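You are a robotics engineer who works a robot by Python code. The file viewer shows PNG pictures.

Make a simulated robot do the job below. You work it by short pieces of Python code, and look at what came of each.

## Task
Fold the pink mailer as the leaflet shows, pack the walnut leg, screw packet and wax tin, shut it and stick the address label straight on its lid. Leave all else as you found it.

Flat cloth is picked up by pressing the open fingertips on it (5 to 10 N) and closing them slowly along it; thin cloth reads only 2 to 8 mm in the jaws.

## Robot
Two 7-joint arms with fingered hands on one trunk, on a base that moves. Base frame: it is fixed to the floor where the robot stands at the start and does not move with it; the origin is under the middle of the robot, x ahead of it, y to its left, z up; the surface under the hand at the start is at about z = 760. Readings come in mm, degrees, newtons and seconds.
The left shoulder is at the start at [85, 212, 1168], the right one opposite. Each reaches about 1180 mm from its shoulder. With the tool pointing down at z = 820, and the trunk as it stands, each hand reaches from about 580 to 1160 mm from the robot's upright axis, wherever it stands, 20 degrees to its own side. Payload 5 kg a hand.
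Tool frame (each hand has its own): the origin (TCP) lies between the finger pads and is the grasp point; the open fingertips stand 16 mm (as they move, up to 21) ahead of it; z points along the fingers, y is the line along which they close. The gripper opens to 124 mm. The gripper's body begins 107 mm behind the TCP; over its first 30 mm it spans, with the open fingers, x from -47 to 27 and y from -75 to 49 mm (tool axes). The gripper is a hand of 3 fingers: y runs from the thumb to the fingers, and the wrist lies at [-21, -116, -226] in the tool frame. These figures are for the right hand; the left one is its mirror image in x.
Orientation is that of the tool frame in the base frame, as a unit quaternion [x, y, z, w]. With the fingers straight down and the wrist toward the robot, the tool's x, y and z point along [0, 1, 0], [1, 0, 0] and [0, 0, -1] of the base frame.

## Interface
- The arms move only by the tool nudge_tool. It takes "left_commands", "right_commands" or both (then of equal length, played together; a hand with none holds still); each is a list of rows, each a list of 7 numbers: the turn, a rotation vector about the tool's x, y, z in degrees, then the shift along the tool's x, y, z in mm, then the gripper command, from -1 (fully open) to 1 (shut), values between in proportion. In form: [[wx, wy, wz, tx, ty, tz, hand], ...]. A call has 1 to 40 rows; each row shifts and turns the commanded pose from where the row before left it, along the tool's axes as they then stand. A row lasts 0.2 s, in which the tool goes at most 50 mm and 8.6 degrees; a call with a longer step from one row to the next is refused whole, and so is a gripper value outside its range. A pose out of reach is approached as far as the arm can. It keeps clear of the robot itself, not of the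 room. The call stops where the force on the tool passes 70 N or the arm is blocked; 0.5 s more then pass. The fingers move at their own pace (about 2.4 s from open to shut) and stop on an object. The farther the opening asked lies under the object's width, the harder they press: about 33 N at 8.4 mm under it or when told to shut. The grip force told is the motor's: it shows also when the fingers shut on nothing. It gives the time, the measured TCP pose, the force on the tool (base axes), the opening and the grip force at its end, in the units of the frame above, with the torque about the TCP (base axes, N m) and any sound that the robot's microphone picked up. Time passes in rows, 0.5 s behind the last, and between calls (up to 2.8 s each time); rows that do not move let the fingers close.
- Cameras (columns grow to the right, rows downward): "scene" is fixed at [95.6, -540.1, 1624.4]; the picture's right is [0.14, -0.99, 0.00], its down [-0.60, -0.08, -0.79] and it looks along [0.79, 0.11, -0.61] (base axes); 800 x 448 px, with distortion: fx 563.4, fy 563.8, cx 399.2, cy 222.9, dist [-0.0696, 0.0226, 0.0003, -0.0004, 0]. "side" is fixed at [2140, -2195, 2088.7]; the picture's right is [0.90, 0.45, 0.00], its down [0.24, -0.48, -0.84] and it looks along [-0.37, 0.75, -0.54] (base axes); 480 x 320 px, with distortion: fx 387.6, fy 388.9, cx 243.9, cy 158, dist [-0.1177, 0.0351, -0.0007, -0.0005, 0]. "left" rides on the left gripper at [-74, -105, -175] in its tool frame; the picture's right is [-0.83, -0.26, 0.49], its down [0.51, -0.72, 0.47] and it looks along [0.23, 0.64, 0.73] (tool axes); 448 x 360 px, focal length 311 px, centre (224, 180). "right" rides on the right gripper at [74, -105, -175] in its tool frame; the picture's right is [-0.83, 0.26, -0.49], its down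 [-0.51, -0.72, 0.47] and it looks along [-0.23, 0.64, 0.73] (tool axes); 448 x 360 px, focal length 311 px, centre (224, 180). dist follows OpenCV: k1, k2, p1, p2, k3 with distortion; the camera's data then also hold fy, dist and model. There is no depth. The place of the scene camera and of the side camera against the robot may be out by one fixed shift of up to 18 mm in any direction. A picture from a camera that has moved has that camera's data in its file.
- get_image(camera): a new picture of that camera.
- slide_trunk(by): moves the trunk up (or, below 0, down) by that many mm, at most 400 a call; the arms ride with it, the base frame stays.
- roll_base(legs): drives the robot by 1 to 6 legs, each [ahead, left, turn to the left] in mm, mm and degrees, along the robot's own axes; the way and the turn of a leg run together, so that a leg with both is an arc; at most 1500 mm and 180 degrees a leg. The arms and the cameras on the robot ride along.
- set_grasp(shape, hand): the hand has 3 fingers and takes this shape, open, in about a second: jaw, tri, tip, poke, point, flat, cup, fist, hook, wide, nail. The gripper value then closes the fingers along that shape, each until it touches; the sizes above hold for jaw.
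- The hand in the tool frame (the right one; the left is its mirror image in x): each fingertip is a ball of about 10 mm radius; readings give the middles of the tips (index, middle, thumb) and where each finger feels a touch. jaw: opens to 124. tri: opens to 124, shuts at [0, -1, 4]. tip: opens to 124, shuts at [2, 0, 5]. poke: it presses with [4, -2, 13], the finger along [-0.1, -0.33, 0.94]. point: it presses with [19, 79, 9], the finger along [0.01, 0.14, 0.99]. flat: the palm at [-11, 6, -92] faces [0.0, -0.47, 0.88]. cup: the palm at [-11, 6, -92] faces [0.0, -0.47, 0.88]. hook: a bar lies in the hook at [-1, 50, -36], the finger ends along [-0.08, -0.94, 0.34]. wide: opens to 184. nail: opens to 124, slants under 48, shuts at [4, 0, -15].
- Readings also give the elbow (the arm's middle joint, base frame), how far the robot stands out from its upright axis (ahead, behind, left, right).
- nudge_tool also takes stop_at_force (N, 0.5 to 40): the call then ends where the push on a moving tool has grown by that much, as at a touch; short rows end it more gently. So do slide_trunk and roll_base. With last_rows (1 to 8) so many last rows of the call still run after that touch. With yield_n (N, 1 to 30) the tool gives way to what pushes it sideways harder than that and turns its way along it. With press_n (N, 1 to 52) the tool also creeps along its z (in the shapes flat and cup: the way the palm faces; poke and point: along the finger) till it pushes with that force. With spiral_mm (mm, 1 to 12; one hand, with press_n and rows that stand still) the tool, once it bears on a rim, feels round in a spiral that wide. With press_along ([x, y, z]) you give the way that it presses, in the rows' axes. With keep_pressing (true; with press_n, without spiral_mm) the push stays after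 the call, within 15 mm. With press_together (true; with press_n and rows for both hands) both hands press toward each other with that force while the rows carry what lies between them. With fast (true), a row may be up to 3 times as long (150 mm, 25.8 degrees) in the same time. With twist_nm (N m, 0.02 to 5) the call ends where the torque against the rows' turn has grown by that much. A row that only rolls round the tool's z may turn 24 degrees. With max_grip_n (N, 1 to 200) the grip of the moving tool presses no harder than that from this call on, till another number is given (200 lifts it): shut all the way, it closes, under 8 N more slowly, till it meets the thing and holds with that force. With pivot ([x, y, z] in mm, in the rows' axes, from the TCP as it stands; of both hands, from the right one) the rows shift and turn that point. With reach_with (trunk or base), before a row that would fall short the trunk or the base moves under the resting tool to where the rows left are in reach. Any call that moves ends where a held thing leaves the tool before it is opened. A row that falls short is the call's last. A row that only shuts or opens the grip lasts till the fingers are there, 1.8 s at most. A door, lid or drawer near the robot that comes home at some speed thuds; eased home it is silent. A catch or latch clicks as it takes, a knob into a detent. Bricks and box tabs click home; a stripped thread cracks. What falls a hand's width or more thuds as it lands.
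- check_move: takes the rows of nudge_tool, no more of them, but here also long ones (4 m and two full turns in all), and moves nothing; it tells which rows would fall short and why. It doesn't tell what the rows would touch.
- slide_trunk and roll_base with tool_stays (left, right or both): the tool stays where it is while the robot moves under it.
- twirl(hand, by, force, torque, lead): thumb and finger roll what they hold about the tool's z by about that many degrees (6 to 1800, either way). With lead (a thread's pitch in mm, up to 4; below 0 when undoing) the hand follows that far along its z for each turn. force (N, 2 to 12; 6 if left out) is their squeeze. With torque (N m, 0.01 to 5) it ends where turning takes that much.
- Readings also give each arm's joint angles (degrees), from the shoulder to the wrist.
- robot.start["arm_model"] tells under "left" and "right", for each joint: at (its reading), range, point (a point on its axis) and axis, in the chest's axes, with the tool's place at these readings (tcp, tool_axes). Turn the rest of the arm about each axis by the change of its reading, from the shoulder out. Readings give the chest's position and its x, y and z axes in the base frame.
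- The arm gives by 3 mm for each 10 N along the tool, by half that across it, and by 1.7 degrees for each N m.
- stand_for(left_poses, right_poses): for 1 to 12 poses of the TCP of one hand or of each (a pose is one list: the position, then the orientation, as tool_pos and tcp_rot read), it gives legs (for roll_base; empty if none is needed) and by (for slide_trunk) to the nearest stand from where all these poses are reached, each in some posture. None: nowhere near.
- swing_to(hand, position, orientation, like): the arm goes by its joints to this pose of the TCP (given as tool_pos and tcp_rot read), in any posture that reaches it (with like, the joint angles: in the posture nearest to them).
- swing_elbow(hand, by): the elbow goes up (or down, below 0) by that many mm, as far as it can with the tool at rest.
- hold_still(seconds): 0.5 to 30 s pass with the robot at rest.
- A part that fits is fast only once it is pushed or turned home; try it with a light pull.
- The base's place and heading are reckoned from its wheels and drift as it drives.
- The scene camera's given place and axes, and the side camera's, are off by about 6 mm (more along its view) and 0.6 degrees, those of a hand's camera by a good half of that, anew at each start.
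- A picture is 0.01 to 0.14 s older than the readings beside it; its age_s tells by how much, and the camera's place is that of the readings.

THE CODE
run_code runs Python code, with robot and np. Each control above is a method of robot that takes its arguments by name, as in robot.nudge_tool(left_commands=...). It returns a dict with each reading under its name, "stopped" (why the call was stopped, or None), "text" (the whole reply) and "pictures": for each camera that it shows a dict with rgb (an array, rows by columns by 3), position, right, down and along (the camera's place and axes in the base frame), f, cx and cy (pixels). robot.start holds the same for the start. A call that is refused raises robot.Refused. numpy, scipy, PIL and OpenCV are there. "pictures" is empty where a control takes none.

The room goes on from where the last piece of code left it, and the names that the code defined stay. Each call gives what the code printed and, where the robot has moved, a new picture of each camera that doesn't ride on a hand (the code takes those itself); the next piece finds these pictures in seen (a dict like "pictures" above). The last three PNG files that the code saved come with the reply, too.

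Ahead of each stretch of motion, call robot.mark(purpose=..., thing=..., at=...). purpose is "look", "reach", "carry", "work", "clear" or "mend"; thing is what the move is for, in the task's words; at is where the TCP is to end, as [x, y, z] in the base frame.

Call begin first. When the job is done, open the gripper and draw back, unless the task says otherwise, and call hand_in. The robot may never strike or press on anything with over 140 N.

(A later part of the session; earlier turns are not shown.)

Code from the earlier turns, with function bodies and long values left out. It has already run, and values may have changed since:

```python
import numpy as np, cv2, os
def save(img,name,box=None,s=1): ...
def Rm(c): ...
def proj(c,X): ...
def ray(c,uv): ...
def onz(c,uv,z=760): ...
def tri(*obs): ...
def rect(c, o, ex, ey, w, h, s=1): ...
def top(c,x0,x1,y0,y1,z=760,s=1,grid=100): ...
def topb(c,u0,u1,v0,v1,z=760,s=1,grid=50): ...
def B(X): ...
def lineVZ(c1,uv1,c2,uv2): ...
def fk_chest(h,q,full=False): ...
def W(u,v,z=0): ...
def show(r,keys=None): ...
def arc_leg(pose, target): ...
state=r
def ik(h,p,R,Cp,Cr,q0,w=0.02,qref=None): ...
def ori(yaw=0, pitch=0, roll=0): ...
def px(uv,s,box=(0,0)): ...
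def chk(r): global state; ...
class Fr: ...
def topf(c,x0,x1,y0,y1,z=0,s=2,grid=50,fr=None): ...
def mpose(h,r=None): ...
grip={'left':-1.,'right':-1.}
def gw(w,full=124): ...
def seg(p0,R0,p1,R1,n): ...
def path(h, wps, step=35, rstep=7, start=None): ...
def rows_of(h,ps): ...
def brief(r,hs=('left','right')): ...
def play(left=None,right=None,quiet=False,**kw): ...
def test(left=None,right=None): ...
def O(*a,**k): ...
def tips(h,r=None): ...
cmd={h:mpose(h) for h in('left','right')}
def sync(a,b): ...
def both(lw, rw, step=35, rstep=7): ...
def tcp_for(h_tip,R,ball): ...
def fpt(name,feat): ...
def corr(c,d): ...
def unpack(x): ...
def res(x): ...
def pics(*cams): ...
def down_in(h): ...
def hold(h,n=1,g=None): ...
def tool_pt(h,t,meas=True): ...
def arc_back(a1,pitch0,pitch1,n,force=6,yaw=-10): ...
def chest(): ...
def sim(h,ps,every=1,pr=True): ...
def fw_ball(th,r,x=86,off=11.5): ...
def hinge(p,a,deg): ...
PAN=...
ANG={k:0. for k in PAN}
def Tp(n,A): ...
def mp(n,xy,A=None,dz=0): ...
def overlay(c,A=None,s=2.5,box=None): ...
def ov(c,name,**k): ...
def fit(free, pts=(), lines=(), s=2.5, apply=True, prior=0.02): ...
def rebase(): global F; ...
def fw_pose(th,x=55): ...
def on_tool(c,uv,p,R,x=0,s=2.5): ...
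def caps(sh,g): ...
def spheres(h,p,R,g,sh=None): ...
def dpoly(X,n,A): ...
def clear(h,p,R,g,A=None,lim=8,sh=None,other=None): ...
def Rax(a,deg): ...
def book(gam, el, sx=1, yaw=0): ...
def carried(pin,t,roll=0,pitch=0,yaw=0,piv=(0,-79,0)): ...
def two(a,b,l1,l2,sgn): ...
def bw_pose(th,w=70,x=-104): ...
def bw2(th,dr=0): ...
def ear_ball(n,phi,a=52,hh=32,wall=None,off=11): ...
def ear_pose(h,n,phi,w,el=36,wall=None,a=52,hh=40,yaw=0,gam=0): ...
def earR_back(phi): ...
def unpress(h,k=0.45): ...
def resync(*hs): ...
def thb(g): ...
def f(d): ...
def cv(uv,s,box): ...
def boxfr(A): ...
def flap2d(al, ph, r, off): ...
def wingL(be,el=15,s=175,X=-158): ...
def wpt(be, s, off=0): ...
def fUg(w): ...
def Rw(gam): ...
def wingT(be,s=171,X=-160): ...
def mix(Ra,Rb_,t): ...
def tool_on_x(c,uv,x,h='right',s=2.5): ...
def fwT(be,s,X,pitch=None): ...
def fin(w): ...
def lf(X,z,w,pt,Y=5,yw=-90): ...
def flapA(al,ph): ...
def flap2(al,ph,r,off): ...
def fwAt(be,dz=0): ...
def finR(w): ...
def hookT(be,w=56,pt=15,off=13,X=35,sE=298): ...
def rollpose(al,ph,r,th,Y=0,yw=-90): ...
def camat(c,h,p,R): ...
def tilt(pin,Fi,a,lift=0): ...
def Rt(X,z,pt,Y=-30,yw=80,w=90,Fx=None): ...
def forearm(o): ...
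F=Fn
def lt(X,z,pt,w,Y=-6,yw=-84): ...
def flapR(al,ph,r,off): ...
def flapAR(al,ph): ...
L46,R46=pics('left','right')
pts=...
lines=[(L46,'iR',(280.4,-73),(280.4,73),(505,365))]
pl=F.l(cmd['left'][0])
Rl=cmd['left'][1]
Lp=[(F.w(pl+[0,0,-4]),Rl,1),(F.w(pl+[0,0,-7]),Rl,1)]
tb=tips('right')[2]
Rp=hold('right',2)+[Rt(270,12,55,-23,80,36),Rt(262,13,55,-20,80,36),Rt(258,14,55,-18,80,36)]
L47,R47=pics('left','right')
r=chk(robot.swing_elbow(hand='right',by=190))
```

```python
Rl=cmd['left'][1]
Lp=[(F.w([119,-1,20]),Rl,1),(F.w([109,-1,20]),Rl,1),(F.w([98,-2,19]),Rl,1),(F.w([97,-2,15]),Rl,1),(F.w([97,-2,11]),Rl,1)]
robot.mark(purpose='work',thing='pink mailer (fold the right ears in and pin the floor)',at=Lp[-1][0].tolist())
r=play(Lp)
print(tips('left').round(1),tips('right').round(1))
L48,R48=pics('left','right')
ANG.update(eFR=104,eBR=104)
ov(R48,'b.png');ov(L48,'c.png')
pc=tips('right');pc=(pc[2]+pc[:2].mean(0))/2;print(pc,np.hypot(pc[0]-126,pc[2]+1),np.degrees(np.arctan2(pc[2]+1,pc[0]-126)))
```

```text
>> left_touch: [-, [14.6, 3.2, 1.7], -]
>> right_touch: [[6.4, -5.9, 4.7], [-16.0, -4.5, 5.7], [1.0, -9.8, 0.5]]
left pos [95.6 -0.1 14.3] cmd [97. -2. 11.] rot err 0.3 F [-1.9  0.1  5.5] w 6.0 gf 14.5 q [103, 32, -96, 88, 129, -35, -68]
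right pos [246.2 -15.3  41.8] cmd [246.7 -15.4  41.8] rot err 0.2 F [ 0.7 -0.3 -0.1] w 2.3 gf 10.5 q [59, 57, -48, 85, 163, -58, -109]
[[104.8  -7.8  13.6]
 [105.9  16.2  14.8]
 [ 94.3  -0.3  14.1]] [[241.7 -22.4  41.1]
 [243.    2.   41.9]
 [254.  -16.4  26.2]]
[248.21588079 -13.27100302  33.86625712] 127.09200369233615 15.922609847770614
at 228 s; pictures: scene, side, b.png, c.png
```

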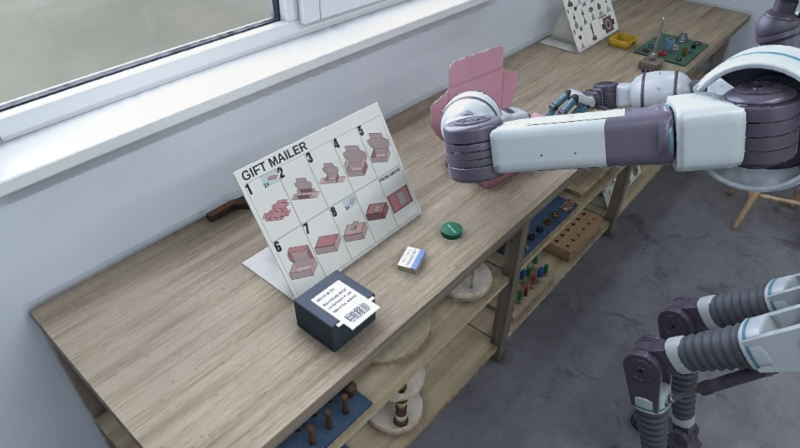

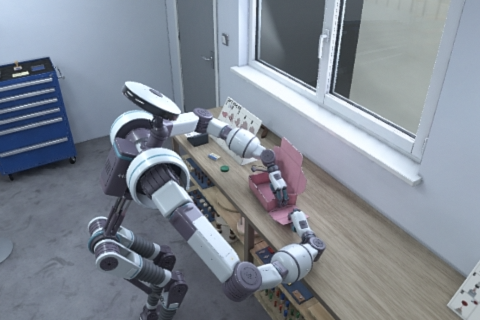

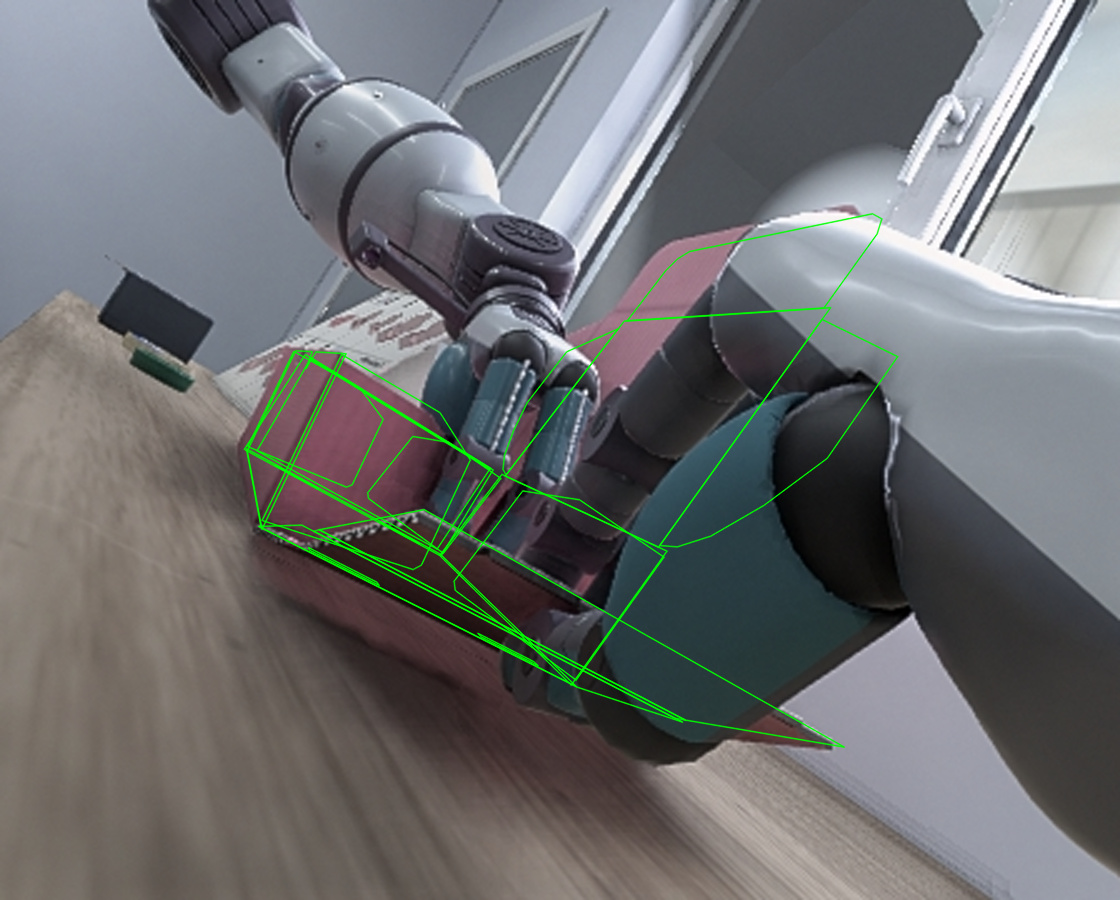

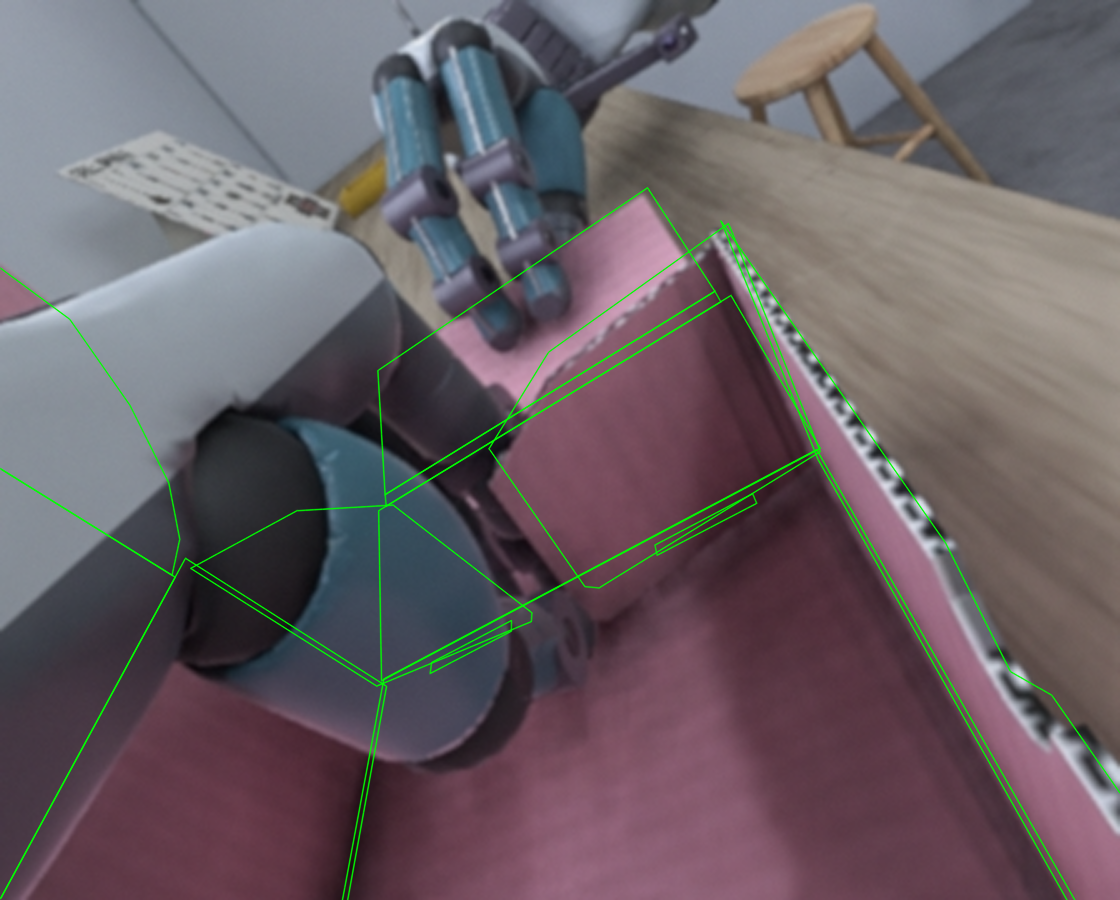

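```python
def forearm(h,ps):
    q=np.array(state[h+'_joint angles']);Cp,Cr=chest();out=[]
    for p,R,g in ps:
        q,ep,er=ik(h,p,R,Cp,Cr,q);pts=Cp+fk_chest(h,q,True)[2]@Cr.T;m=1e9
        for t,r_ in((0,60),(0.2,70),(0.35,85),(0.55,85),(0.8,62),(1,62)):
            u,v,z=B(pts[5]+(pts[4]-pts[5])*t);dz=z-760;dv=85-v
            d=dz if dv<=0 else (np.hypot(dv,dz) if dz>0 else dv);m=min(m,d-r_)
        out.append(int(m))
    return out
def rf(X,z,w,pt,Y=-5,yw=82):
    R=O(yw,pt);return (tcp_for(finR(w),R,(X,Y,z)),R,gw(w))
p0,R0=mpose('right');tp=R0.T@(F.w(pc)-p0)
Rp=[];As=[]
for pol,pt in[(22,55),(29,52),(37,46),(45,39),(53,32),(61,26),(69,21),(76,17)]:
    R=O(80,pt);Rp.append((tcp_for(tp,R,(126+127*np.cos(np.radians(pol)),pc[1],-1+127*np.sin(np.radians(pol)))),R,1));As.append(dict(ANG,oR=pol-3,sR=7))
Lh=[(cmd['left'][0]+np.array([0,0,-2.]),cmd['left'][1],1)]
for a,A in zip(Rp,As): print(F.l(a[0]).round(),clear('left',*Lh[0],A,lim=10,other=('right',)+a).get('index/oR'),{k:v for k,v in clear('right',*a,A,lim=20,other=('left',)+Lh[0]).items() if 'iR' not in k})
pe=F.l(Rp[-1][0])
Rq=[(F.w(pe+[4,0,0]),Rp[-1][1],gw(14)),(F.w(pe+[14,0,2]),O(80,20),gw(26)),(F.w(pe+[34,0,16]),O(80,25),gw(28)),(F.w(pe+[62,0,30]),O(80,31),gw(28))]
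Rq+=path('right',[rf(278,135,24,38),rf(304,88,24,43),rf(300,50,24,45)],step=36,start=Rq[-1])
for a in Rq: print(F.l(a[0]).round(),clear('right',*a,dict(ANG,oR=32,sR=3),lim=15))
test(Lh,Rp+Rq);o=sim('right',Rp+Rq,3);print(forearm('right',Rp+Rq))
```

```text
[242. -15.  55.] 9 {}
[235. -15.  68.] 9 {}
[224. -15.  83.] 9 {}
[212. -15.  96.] 9 {}
[197. -15. 107.] 9 {}
[182. -15. 116.] 9 {}
[165. -15. 123.] 9 {}
[150. -14. 127.] 8 {'index/hand': 8, 'middle/hand': 14}
[154. -14. 127.] {}
[164. -14. 129.] {}
[184. -14. 143.] {}
[212. -14. 157.] {}
[241. -13. 147.] {}
[270. -12. 136.] {}
[299. -11. 125.] {}
[311. -11. 100.] {}
[324. -11.  76.] {}
[321. -11.  57.] {}
[319. -11.  37.] {'thumb/table': 10}
check(19 rows): every row is in reach
left fingertips at the last pose, as now bent (base frame): [[1605.0, -710.0, 771.0], [1621.0, -692.0, 772.0], [1602.0, -698.0, 772.0]]
right fingertips at the last pose, as now bent (base frame): [[1757.0, -854.0, 796.0], [1773.0, -836.0, 796.0], [1772.0, -859.0, 783.0]]
0 [60, 57, -47, 86, 163, -57, -107] 0.0 elbow [638.0, -440.0, 207.0] wrist [493.0, -38.0, 89.0]
3 [73, 62, -57, 97, 146, -46, -87] 0.0 elbow [658.0, -415.0, 269.0] wrist [444.0, -34.0, 198.0]
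6 [91, 60, -71, 104, 119, -44, -55] 0.0 elbow [644.0, -361.0, 321.0] wrist [355.0, -26.0, 292.0]
9 [92, 60, -71, 104, 118, -45, -53] 0.0 elbow [644.0, -358.0, 325.0] wrist [351.0, -26.0, 302.0]
12 [80, 66, -59, 99, 141, -49, -77] 0.0 elbow [674.0, -416.0, 310.0] wrist [462.0, -28.0, 271.0]
15 [71, 66, -54, 89, 153, -59, -94] 0.0 elbow [676.0, -437.0, 285.0] wrist [546.0, -23.0, 197.0]
18 [65, 62, -52, 81, 158, -63, -104] 0.0 elbow [658.0, -435.0, 247.0] wrist [561.0, -24.0, 115.0]
[30, 54, 90, 129, 164, 192, 213, 229, 229, 222, 218, 211, 195, 178, 161, 132, 102, 80, 56]
at 228 s; pictures: scene, side
```

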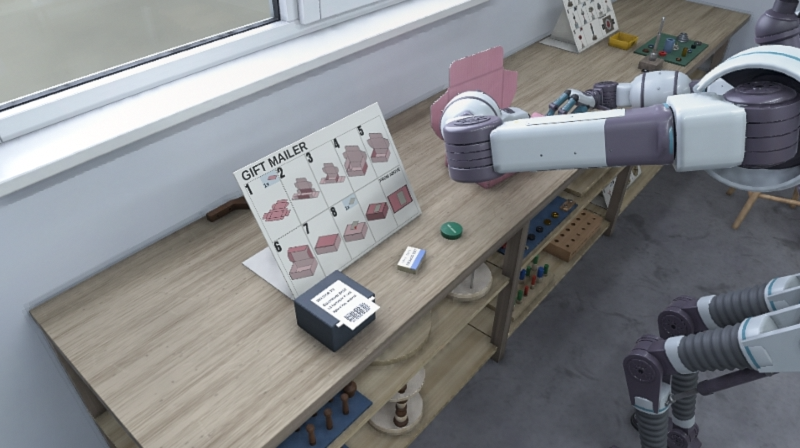

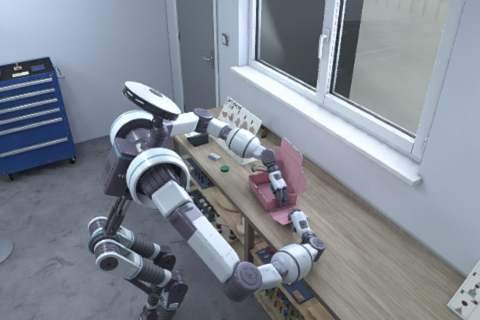

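```python
for p,R,g in Rp+Rq: print(F.l(p).round(), round(g,2))
robot.mark(purpose='work',thing='mailer right side wall',at=list(map(float,Rp[-1][0])))
r=play(Lh,Rp)
```

```text
[242. -15.  55.] 1
[235. -15.  68.] 1
[224. -15.  83.] 1
[212. -15.  96.] 1
[197. -15. 107.] 1
[182. -15. 116.] 1
[165. -15. 123.] 1
[150. -14. 127.] 1
[154. -14. 127.] 0.77
[164. -14. 129.] 0.58
[184. -14. 143.] 0.55
[212. -14. 157.] 0.55
[241. -13. 147.] 0.61
[270. -12. 136.] 0.61
[299. -11. 125.] 0.61
[311. -11. 100.] 0.61
[324. -11.  76.] 0.61
[321. -11.  57.] 0.61
[319. -11.  37.] 0.61
STOPPED: stopped in row 4 (left hand): the held thing left the tool; the commanded pose is now the measured one
>> right_touch: [[7.0, -6.0, 4.3], [-16.1, -4.7, 6.0], [0.7, -9.4, 1.7]]
>> stopped in row 4 (left hand): the held thing left the tool; the commanded pose is now the measured one
left pos [95.7 -0.1 16.8] cmd [95.7 -0.1 16.8] rot err 0.0 F [-0.4  0.9  2.3] w 0.2 gf 14.3 q [103, 33, -96, 88, 129, -35, -67]
right pos [236.4 -15.2  63.7] cmd [236.4 -15.2  63.7] rot err 0.0 F [ 1.2  0.8 -0.5] w 0.9 gf 10.2 q [58, 56, -44, 88, 157, -56, -102]
at 229 s; pictures: scene, side
```

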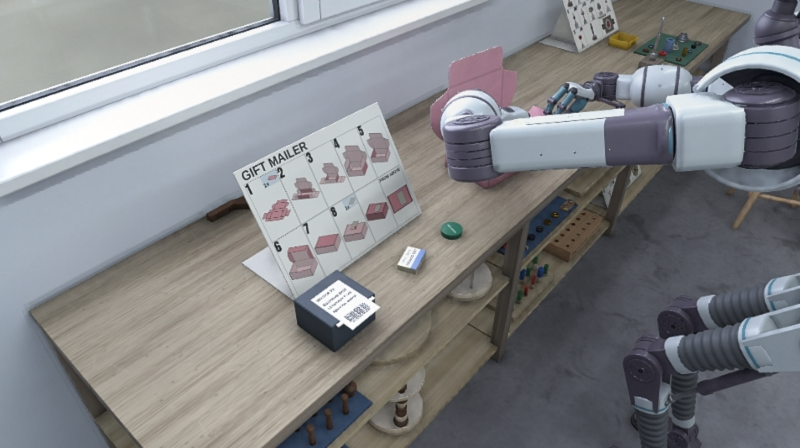

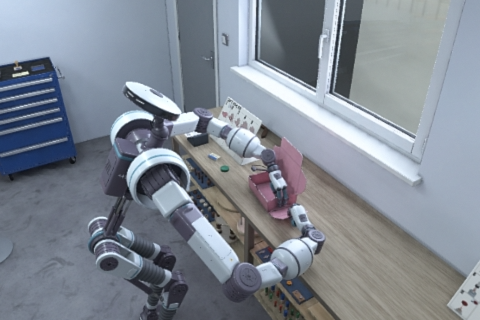

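```python
print(r['text'])
L49,R49,S49=pics('left','right','scene')
save(L49,'a.png',None,2.5);save(R49,'b.png',None,2.5)
```

```text
time: 228.9
left_tool_pos: [1603.1, -698.1, 778.8]
left_tcp_rot: [0.887, 0.43, 0.074, 0.151]
left_ft_force: [0.3, 0.9, 2.3]
left_ft_torque: [0.0, 0.01, -0.03]
left_gripper_width: 0.2
left_grip_force: 14.3
left_shape: jaw
left_fingertips: [[-9.2, 5.8, 4.6], [15.4, 5.9, 5.3], [1.3, -1.8, 1.5]]
left_joint angles: [103.3, 32.6, -96.0, 87.8, 128.8, -35.3, -67.1]
left_elbow: [1045.0, -564.8, 1078.2]
right_tool_pos: [1700.3, -800.9, 825.7]
right_tcp_rot: [-0.307, 0.844, 0.415, -0.148]
right_ft_force: [1.4, -0.2, -0.5]
right_ft_torque: [0.08, -0.02, 0.05]
right_gripper_width: 0.9
right_grip_force: 10.2
right_shape: jaw
right_fingertips: [[8.0, 0.6, 3.3], [-15.0, 3.0, 4.8], [-0.7, -16.6, 3.0]]
right_touch: [[7.0, -6.0, 4.3], [-16.1, -4.7, 6.0], [0.7, -9.4, 1.7]]
right_joint angles: [58.5, 56.5, -43.5, 88.3, 156.7, -56.2, -101.6]
right_elbow: [1729.1, -1386.2, 969.1]
left joints allow a turn about the tool's z of: [140.0, -40.0]
right joints allow a turn about the tool's z of: [70.0, -110.0]
trunk travel left (down, up): [-397.0, 167.0]
robot x, y, heading: [1109.9, -1213.2, 52.9]
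stands out: [805.0, 272.0, 523.0, 688.0]
chest position: [1145.5, -1167.4, 1211.0]
chest axes: [[0.5207, 0.6929, -0.4987], [-0.7993, 0.601, 0.0004], [0.3, 0.3984, 0.8668]]
stops so far: 1
stopped in row 4 (left hand): the held thing left the tool; the commanded pose is now the measured one
at 229 s; pictures: a.png, b.png
```

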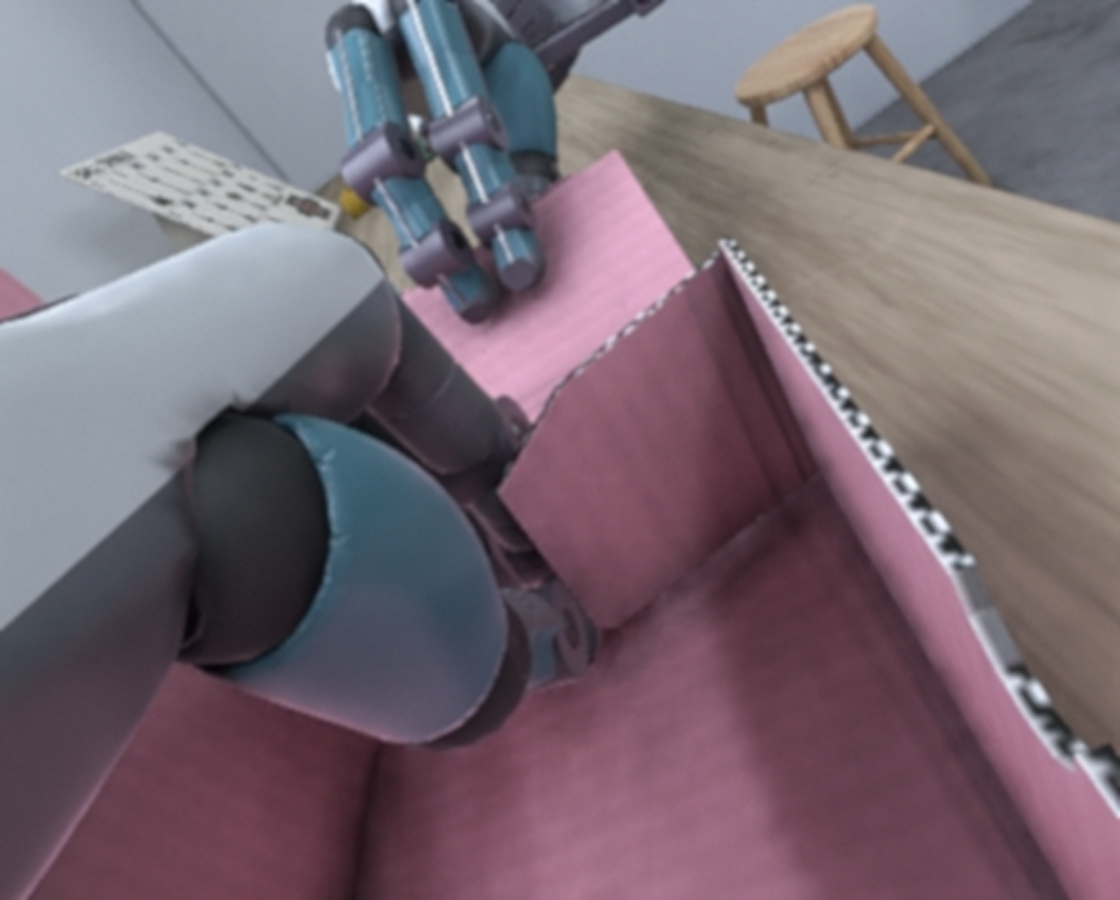

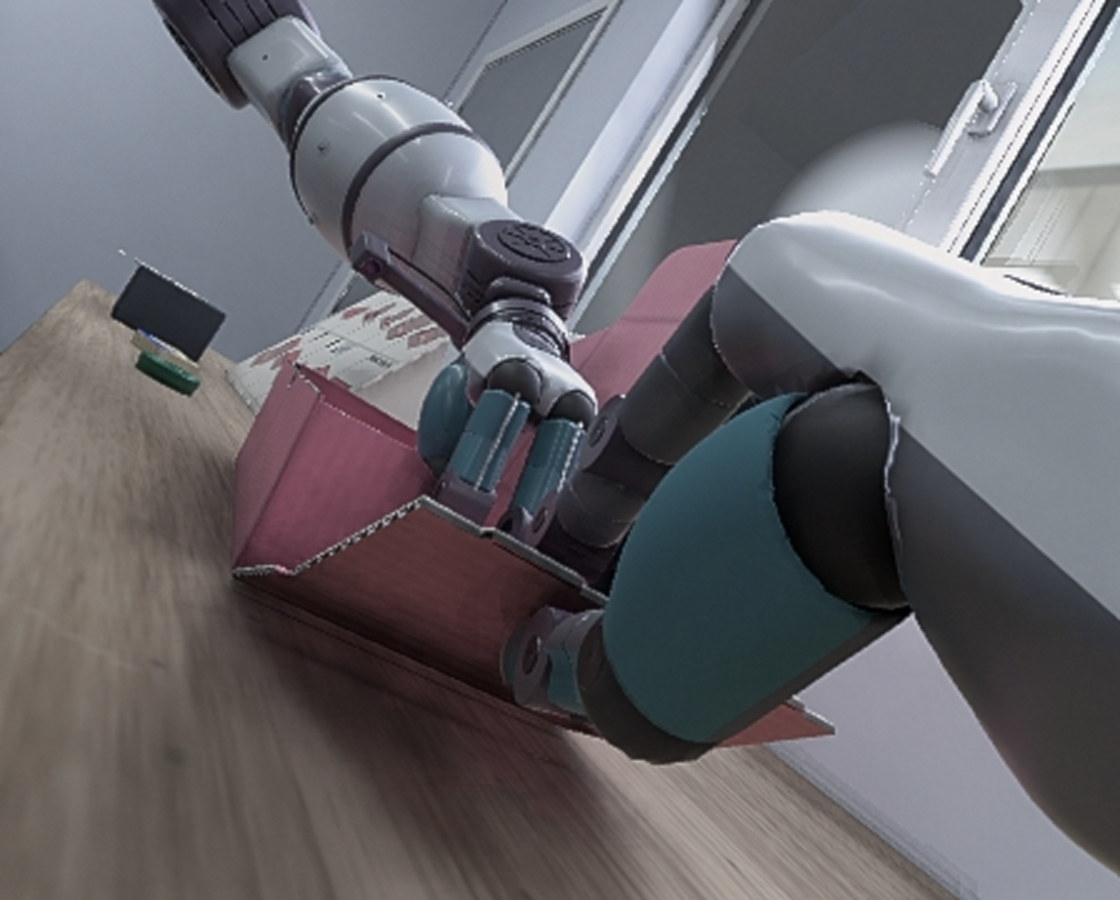

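```python
print(ANG); print(PAN)
print(F.ang,F.o)
ov(R49,'a.png',s=2.5);ov(L49,'b.png',s=2.5)
```

```text
{'base': 0.0, 'fw': np.float64(83.39282546093486), 'bw': np.float64(82.97302622141838), 'lid': 0, 'tuck': 0.0, 'eFR': 104, 'eBR': 104, 'oR': 14, 'sR': 5, 'iR': 0.0, 'wR': 0.0, 'eFL': 90, 'eBL': 90, 'oL': np.float64(90.14231788317504), 'sL': 90, 'iL': 90, 'wL': 0, 'x': 0, 'y': 0, 'z': 0, 'yaw': 0, 'rx': 0, 'ry': 0}
{'base': (None, None, None, [(-126, -79), (126, -79), (126, 79), (-126, 79)]), 'fw': ('base', (0, -79, -1), (-1, 0, 0), [(-123, -79), (-123, -154), (-10, -154), (0, -144), (10, -154), (123, -154), (123, -79)]), 'bw': ('base', (0, 79, -1), (1, 0, 0), [(-123, 79), (-123, 156), (123, 156), (123, 79)]), 'lid': ('bw', (0, 156, -1), (1, 0, 0), [(-115, 156), (-115, 310), (115, 310), (115, 156)]), 'tuck': ('lid', (0, 310, -1), (1, 0, 0), [(-110, 310), (-110, 362), (-105, 374), (-94, 380), (94, 380), (105, 374), (110, 362), (110, 310)]), 'eFR': ('fw', (123, 0, -1), (0, -1, 0), [(123, -82), (194, -82), (197, -85), (197, -136.4), (173, -149.5), (123, -153)]), 'eBR': ('bw', (123, 0, -1), (0, -1, 0), [(123, 82), (194, 82), (197, 85), (197, 136.4), (173, 149.5), (123, 153)]), 'oR': ('base', (126, 0, -1), (0, -1, 0), [(126, -80), (202, -80), (202, 80), (126, 80)]), 'sR': ('oR', (202, 0, -1), (0, -1, 0), [(202, -76), (208, -76), (208, 76), (202, 76)]), 'iR': ('sR', (208, 0, -1), (0, -1, 0), [(208, -76), (280.4, -73), (280.4, 73), (208, 76)]), 'wR': ('lid', (115, 0, -1), (0, -1, 0), [(115, 157), (128, 160), (145, 171), (164, 193), (181, 222), (181, 278), (115, 302)]), 'eFL': ('fw', (-123, 0, -1), (0, 1, 0), [(-123, -82), (-194, -82), (-197, -85), (-197, -136.4), (-173, -149.5), (-123, -153)]), 'eBL': ('bw', (-123, 0, -1), (0, 1, 0), [(-123, 82), (-194, 82), (-197, 85), (-197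, 136.4), (-173, 149.5), (-123, 153)]), 'oL': ('base', (-126, 0, -1), (0, 1, 0), [(-126, -80), (-202, -80), (-202, 80), (-126, 80)]), 'sL': ('oL', (-202, 0, -1), (0, 1, 0), [(-202, -76), (-208, -76), (-208, 76), (-202, 76)]), 'iL': ('sL', (-208, 0, -1), (0, 1, 0), [(-208, -76), (-280.4, -73), (-280.4, 73), (-208, 76)]), 'wL': ('lid', (-115, 0, -1), (0, 1, 0), [(-115, 157), (-128, 160), (-145, 171), (-164, 193), (-181, 222), (-181, 278), (-115, 302)])}
-40.48932386627712 [1530.3874561  -635.84323393  762.        ]
at 229 s; pictures: a.png, b.png
```

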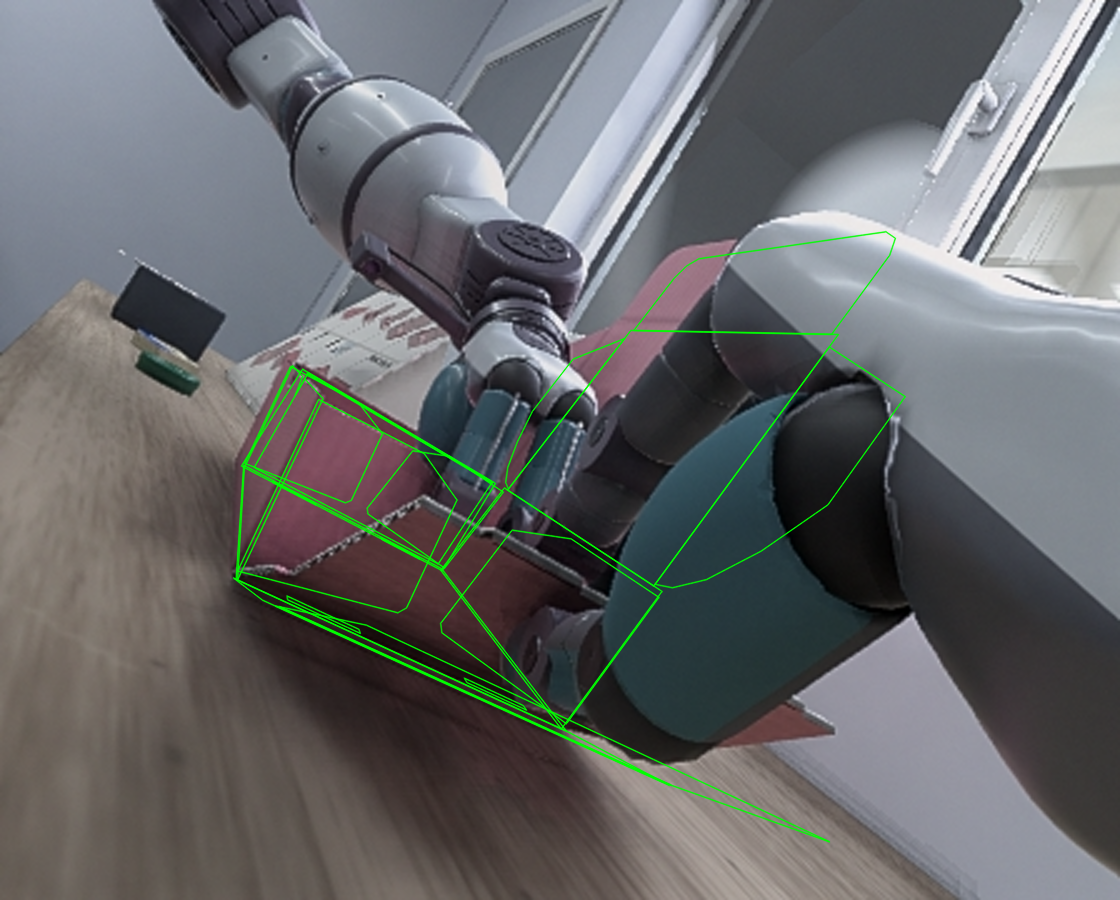

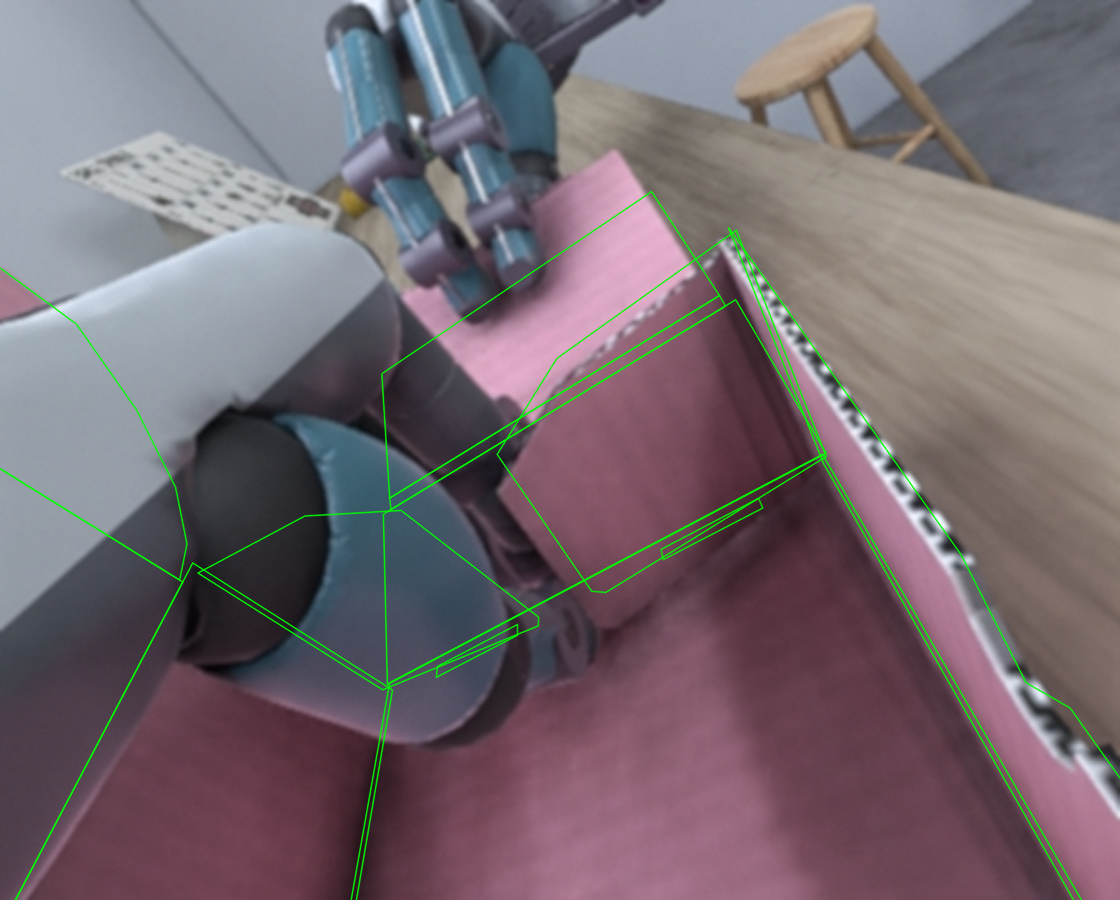

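```python
pts=[(R49,'base',(126,-80),(234,573)),(R49,'iR',(280.4,-73),(421,499)),(R49,'iR',(280.4,73),(832,731)),(R49,'base',(-126,-79),(237,462)),(R49,'fw',(123,-154),(319,400)),(R49,'oR',(202,-80),(280,573)),
(L49,'iR',(280.4,-73),(615,150)),(L49,'iR',(280.4,73),(403,292)),(L49,'fw',(123,-154),(725,243)),(L49,'eFR',(197,-136.4),(499,488)),(L49,'eFR',(197,-85),(598,627)),(L49,'base',(126,-79),(818,475))]
fit(['x','y','yaw','oR','sR','eFR','fw','ry'],pts)
ov(R49,'a.png',s=2.5);ov(L49,'b.png',s=2.5)
```

```text
{'x': -6.2, 'y': 1.5, 'yaw': 0.0, 'oR': 20.1, 'sR': 14.6, 'eFR': 109.4, 'fw': 83.8, 'ry': 0.2} res [  1.    1.1   0.1   0.5   0.4  -0.6   3.5   0.6   2.6   0.2  -0.4  -0.3
   2.   -0.  -28.3  23.9   0.7  -0.2  -0.2  -0.1   0.3   0.    2.8  -1.8]
at 229 s; pictures: a.png, b.png
```

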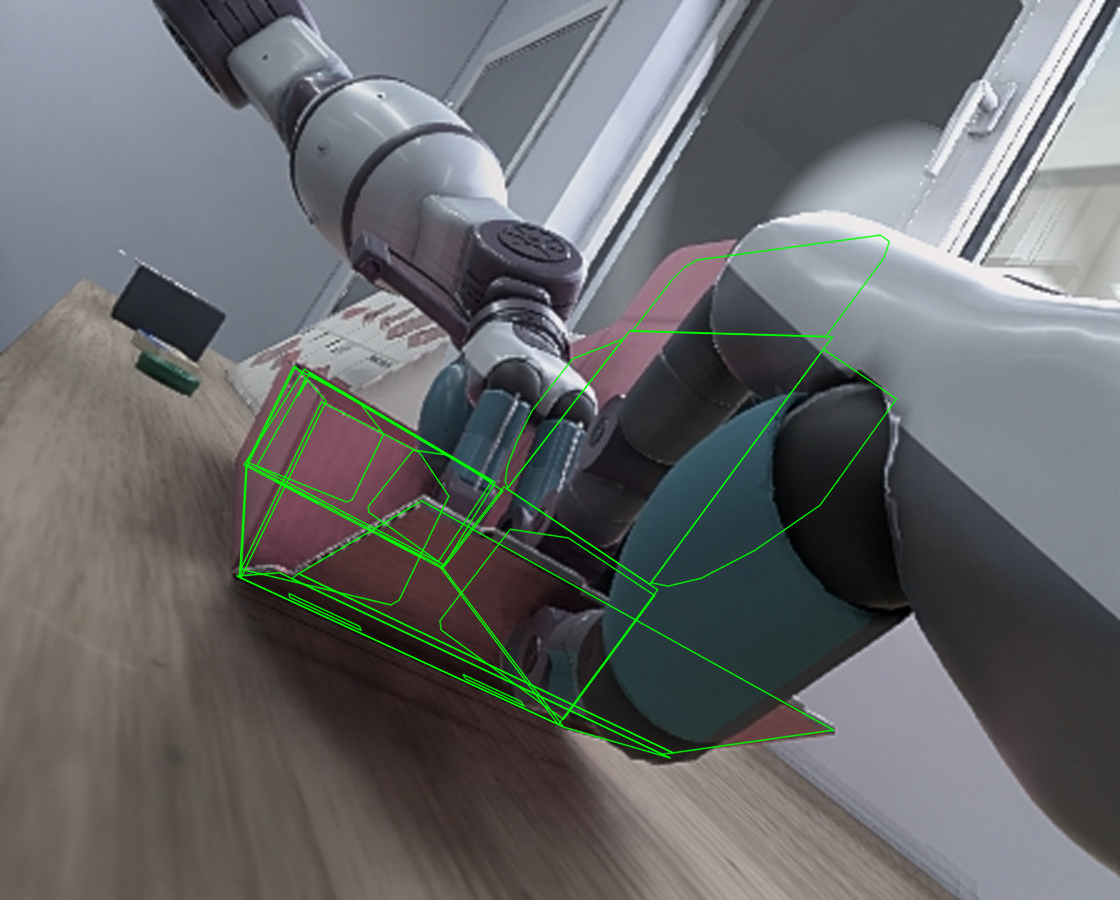

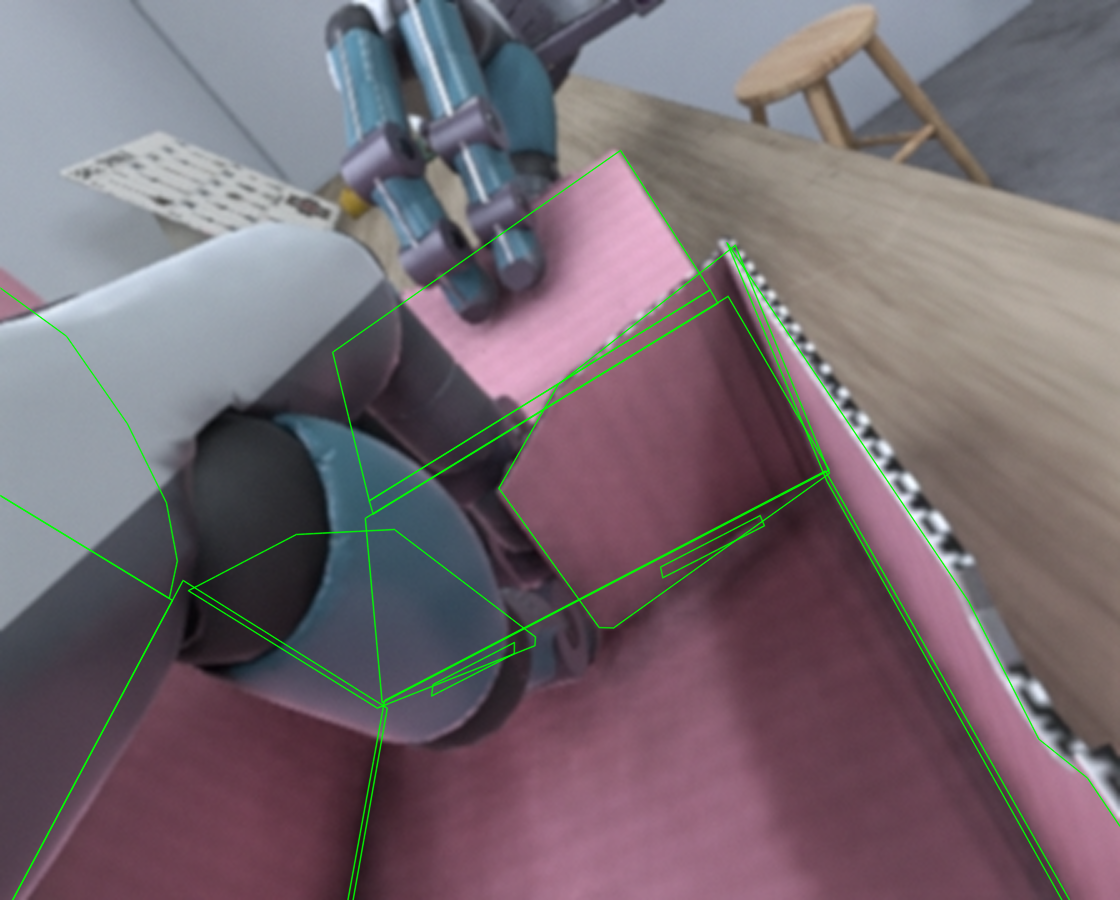

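```python
def ypr(R):
    Rl=F.R.T@R; z=Rl[:,2]; y=Rl[:,1]
    return np.round([np.degrees(np.arctan2(-y[0],y[1])), np.degrees(np.arcsin(np.clip(y[2],-1,1)))],1), z.round(2)
for p,R,g in Rp+Rq: print(F.l(p).round(), ypr(R))
print('now',ypr(cmd['right'][1]), ypr(cmd['left'][1]))
rebase()
print(tips('left').round(), tips('right').round())
for o in (40,50,60,66,72):
    A=dict(ANG);A.update(oR=o,sR=14,eBR=109)
    print(o,clear('left',*cmd['left'],1,A,10))
```

```text
[242. -15.  55.] (array([80., 55.]), array([-0.81,  0.14, -0.57]))
[235. -15.  68.] (array([80., 52.]), array([-0.78,  0.14, -0.62]))
[224. -15.  83.] (array([80., 46.]), array([-0.71,  0.12, -0.69]))
[212. -15.  96.] (array([80., 39.]), array([-0.62,  0.11, -0.78]))
[197. -15. 107.] (array([80., 32.]), array([-0.52,  0.09, -0.85]))
[182. -15. 116.] (array([80., 26.]), array([-0.43,  0.08, -0.9 ]))
[165. -15. 123.] (array([80., 21.]), array([-0.35,  0.06, -0.93]))
[150. -14. 127.] (array([80., 17.]), array([-0.29,  0.05, -0.96]))
[154. -14. 127.] (array([80., 17.]), array([-0.29,  0.05, -0.96]))
[164. -14. 129.] (array([80., 20.]), array([-0.34,  0.06, -0.94]))
[184. -14. 143.] (array([80., 25.]), array([-0.42,  0.07, -0.91]))
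[212. -14. 157.] (array([80., 31.]), array([-0.51,  0.09, -0.86]))
[241. -13. 147.] (array([80.6, 33.3]), array([-0.54,  0.09, -0.84]))
[270. -12. 136.] (array([81.3, 35.7]), array([-0.58,  0.09, -0.81]))
[299. -11. 125.] (array([82., 38.]), array([-0.61,  0.09, -0.79]))
[311. -11. 100.] (array([82. , 40.5]), array([-0.64,  0.09, -0.76]))
[324. -11.  76.] (array([82., 43.]), array([-0.68,  0.09, -0.73]))
[321. -11.  57.] (array([82., 44.]), array([-0.69,  0.1 , -0.72]))
[319. -11.  37.] (array([82., 45.]), array([-0.7 ,  0.1 , -0.71]))
now (array([80.7, 52.3]), array([-0.78,  0.14, -0.61])) (array([-87.8,  19.4]), array([ 0.33,  0.01, -0.94]))
[[109. -11.  14.]
 [109.  14.  14.]
 [101.  -0.  15.]] [[238. -24.  62.]
 [240.  -1.  63.]
 [250. -17.  49.]]
40 {'index/base': 6, 'middle/base': 6, 'thumb/base': -1, 'index/eFR': -3, 'thumb/eFR': -2, 'middle/eBR': -6, 'thumb/eBR': 2, 'index/table': 7, 'middle/table': 7, 'thumb/table': 1}
50 {'index/base': 6, 'middle/base': 6, 'thumb/base': -1, 'index/eFR': -3, 'thumb/eFR': -2, 'middle/eBR': -6, 'thumb/eBR': 2, 'index/oR': 10, 'index/table': 7, 'middle/table': 7, 'thumb/table': 1}
60 {'index/base': 6, 'middle/base': 6, 'thumb/base': -1, 'index/eFR': -3, 'thumb/eFR': -2, 'middle/eBR': -6, 'thumb/eBR': 2, 'index/oR': 8, 'middle/oR': 9, 'index/table': 7, 'middle/table': 7, 'thumb/table': 1}
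66 {'index/base': 6, 'middle/base': 6, 'thumb/base': -1, 'index/eFR': -3, 'thumb/eFR': -2, 'middle/eBR': -6, 'thumb/eBR': 2, 'index/oR': 7, 'middle/oR': 8, 'index/table': 7, 'middle/table': 7, 'thumb/table': 1}
72 {'index/base': 6, 'middle/base': 6, 'thumb/base': -1, 'index/eFR': -3, 'thumb/eFR': -2, 'middle/eBR': -6, 'thumb/eBR': 2, 'index/oR': 6, 'middle/oR': 7, 'index/table': 7, 'middle/table': 7, 'thumb/table': 1}
at 229 s; pictures: none, as the robot has not moved
```

```python
d=lambda t:np.array([np.cos(np.radians(t)),0,np.sin(np.radians(t))])
pin=lambda o,s_:np.array([126,-13,-1.])+76*d(o)+56*d(o+s_)
p0,R0=cmd['right'];tp=R0.T@(F.w(pin(20.1,14.6))-p0);print(tp.round(1))
Rp2=[(p0,R0,1)]*2
for o,s_,pt in((25,15,48),(32,14,42),(40,13,36),(48,12,30),(56,12,25),(63,11,20),(68,11,17)):
    R=O(80.5,pt);Rp2.append((F.w(pin(o,s_))-R@tp,R,1))
pl=F.l(cmd['left'][0]);Lh2=[(F.w((pl[0],pl[1],z)),cmd['left'][1],1) for z in(12,9)]
for (p,R,g),o in zip(Rp2[2:],(25,32,40,48,56,63,68)):
    A=dict(ANG);A.update(oR=o,sR=12)
    print(F.l(p).round(),{k:v for k,v in clear('right',p,R,g,A,10,other=('left',*Lh2[-1])).items() if 'iR' not in k})
print(forearm('right',Rp2));test(Lh2,Rp2)
robot.mark(purpose='work',thing='mailer right side wall',at=list(map(float,Rp2[-1][0])))
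r=play(Lh2,Rp2)
L50,R50=pics('left','right');ANG.update(oR=68,sR=11)
ov(R50,'a.png',s=2.5);ov(L50,'b.png',s=2.5)
```

```text
[-3.8 -5.4  4. ]
[237. -17.  74.] {}
[227. -17.  86.] {}
[215. -16.  99.] {}
[202. -16. 110.] {}
[186. -16. 120.] {}
[172. -16. 126.] {}
[161. -16. 130.] {}
[45, 45, 71, 105, 138, 169, 194, 214, 225]
check(9 rows): every row is in reach
left fingertips at the last pose, as now bent (base frame): [[1604.0, -710.0, 768.0], [1619.0, -691.0, 767.0], [1604.0, -697.0, 768.0]]
right fingertips at the last pose, as now bent (base frame): [[1631.0, -750.0, 888.0], [1647.0, -734.0, 887.0], [1648.0, -758.0, 883.0]]
>> left_touch: [-, -, [-2.2, -0.8, 9.1]]
>> right_touch: [[6.2, -7.2, 3.2], [-17.4, -4.3, 4.5], [0.7, -9.6, 3.9]]
left pos [100.2  -1.   15.6] cmd [102.   -1.7   9. ] rot err 0.2 F [-3.  -0.9 14.5] w 0.2 gf 15.1 q [103, 32, -96, 88, 129, -35, -67]
right pos [158.9 -17.2 130.3] cmd [160.6 -16.1 129.8] rot err 0.4 F [-0.1 -0.8 -2.9] w 0.3 gf 9.5 q [86, 57, -61, 105, 109, -51, -47]
at 231 s; pictures: scene, side, a.png, b.png
```

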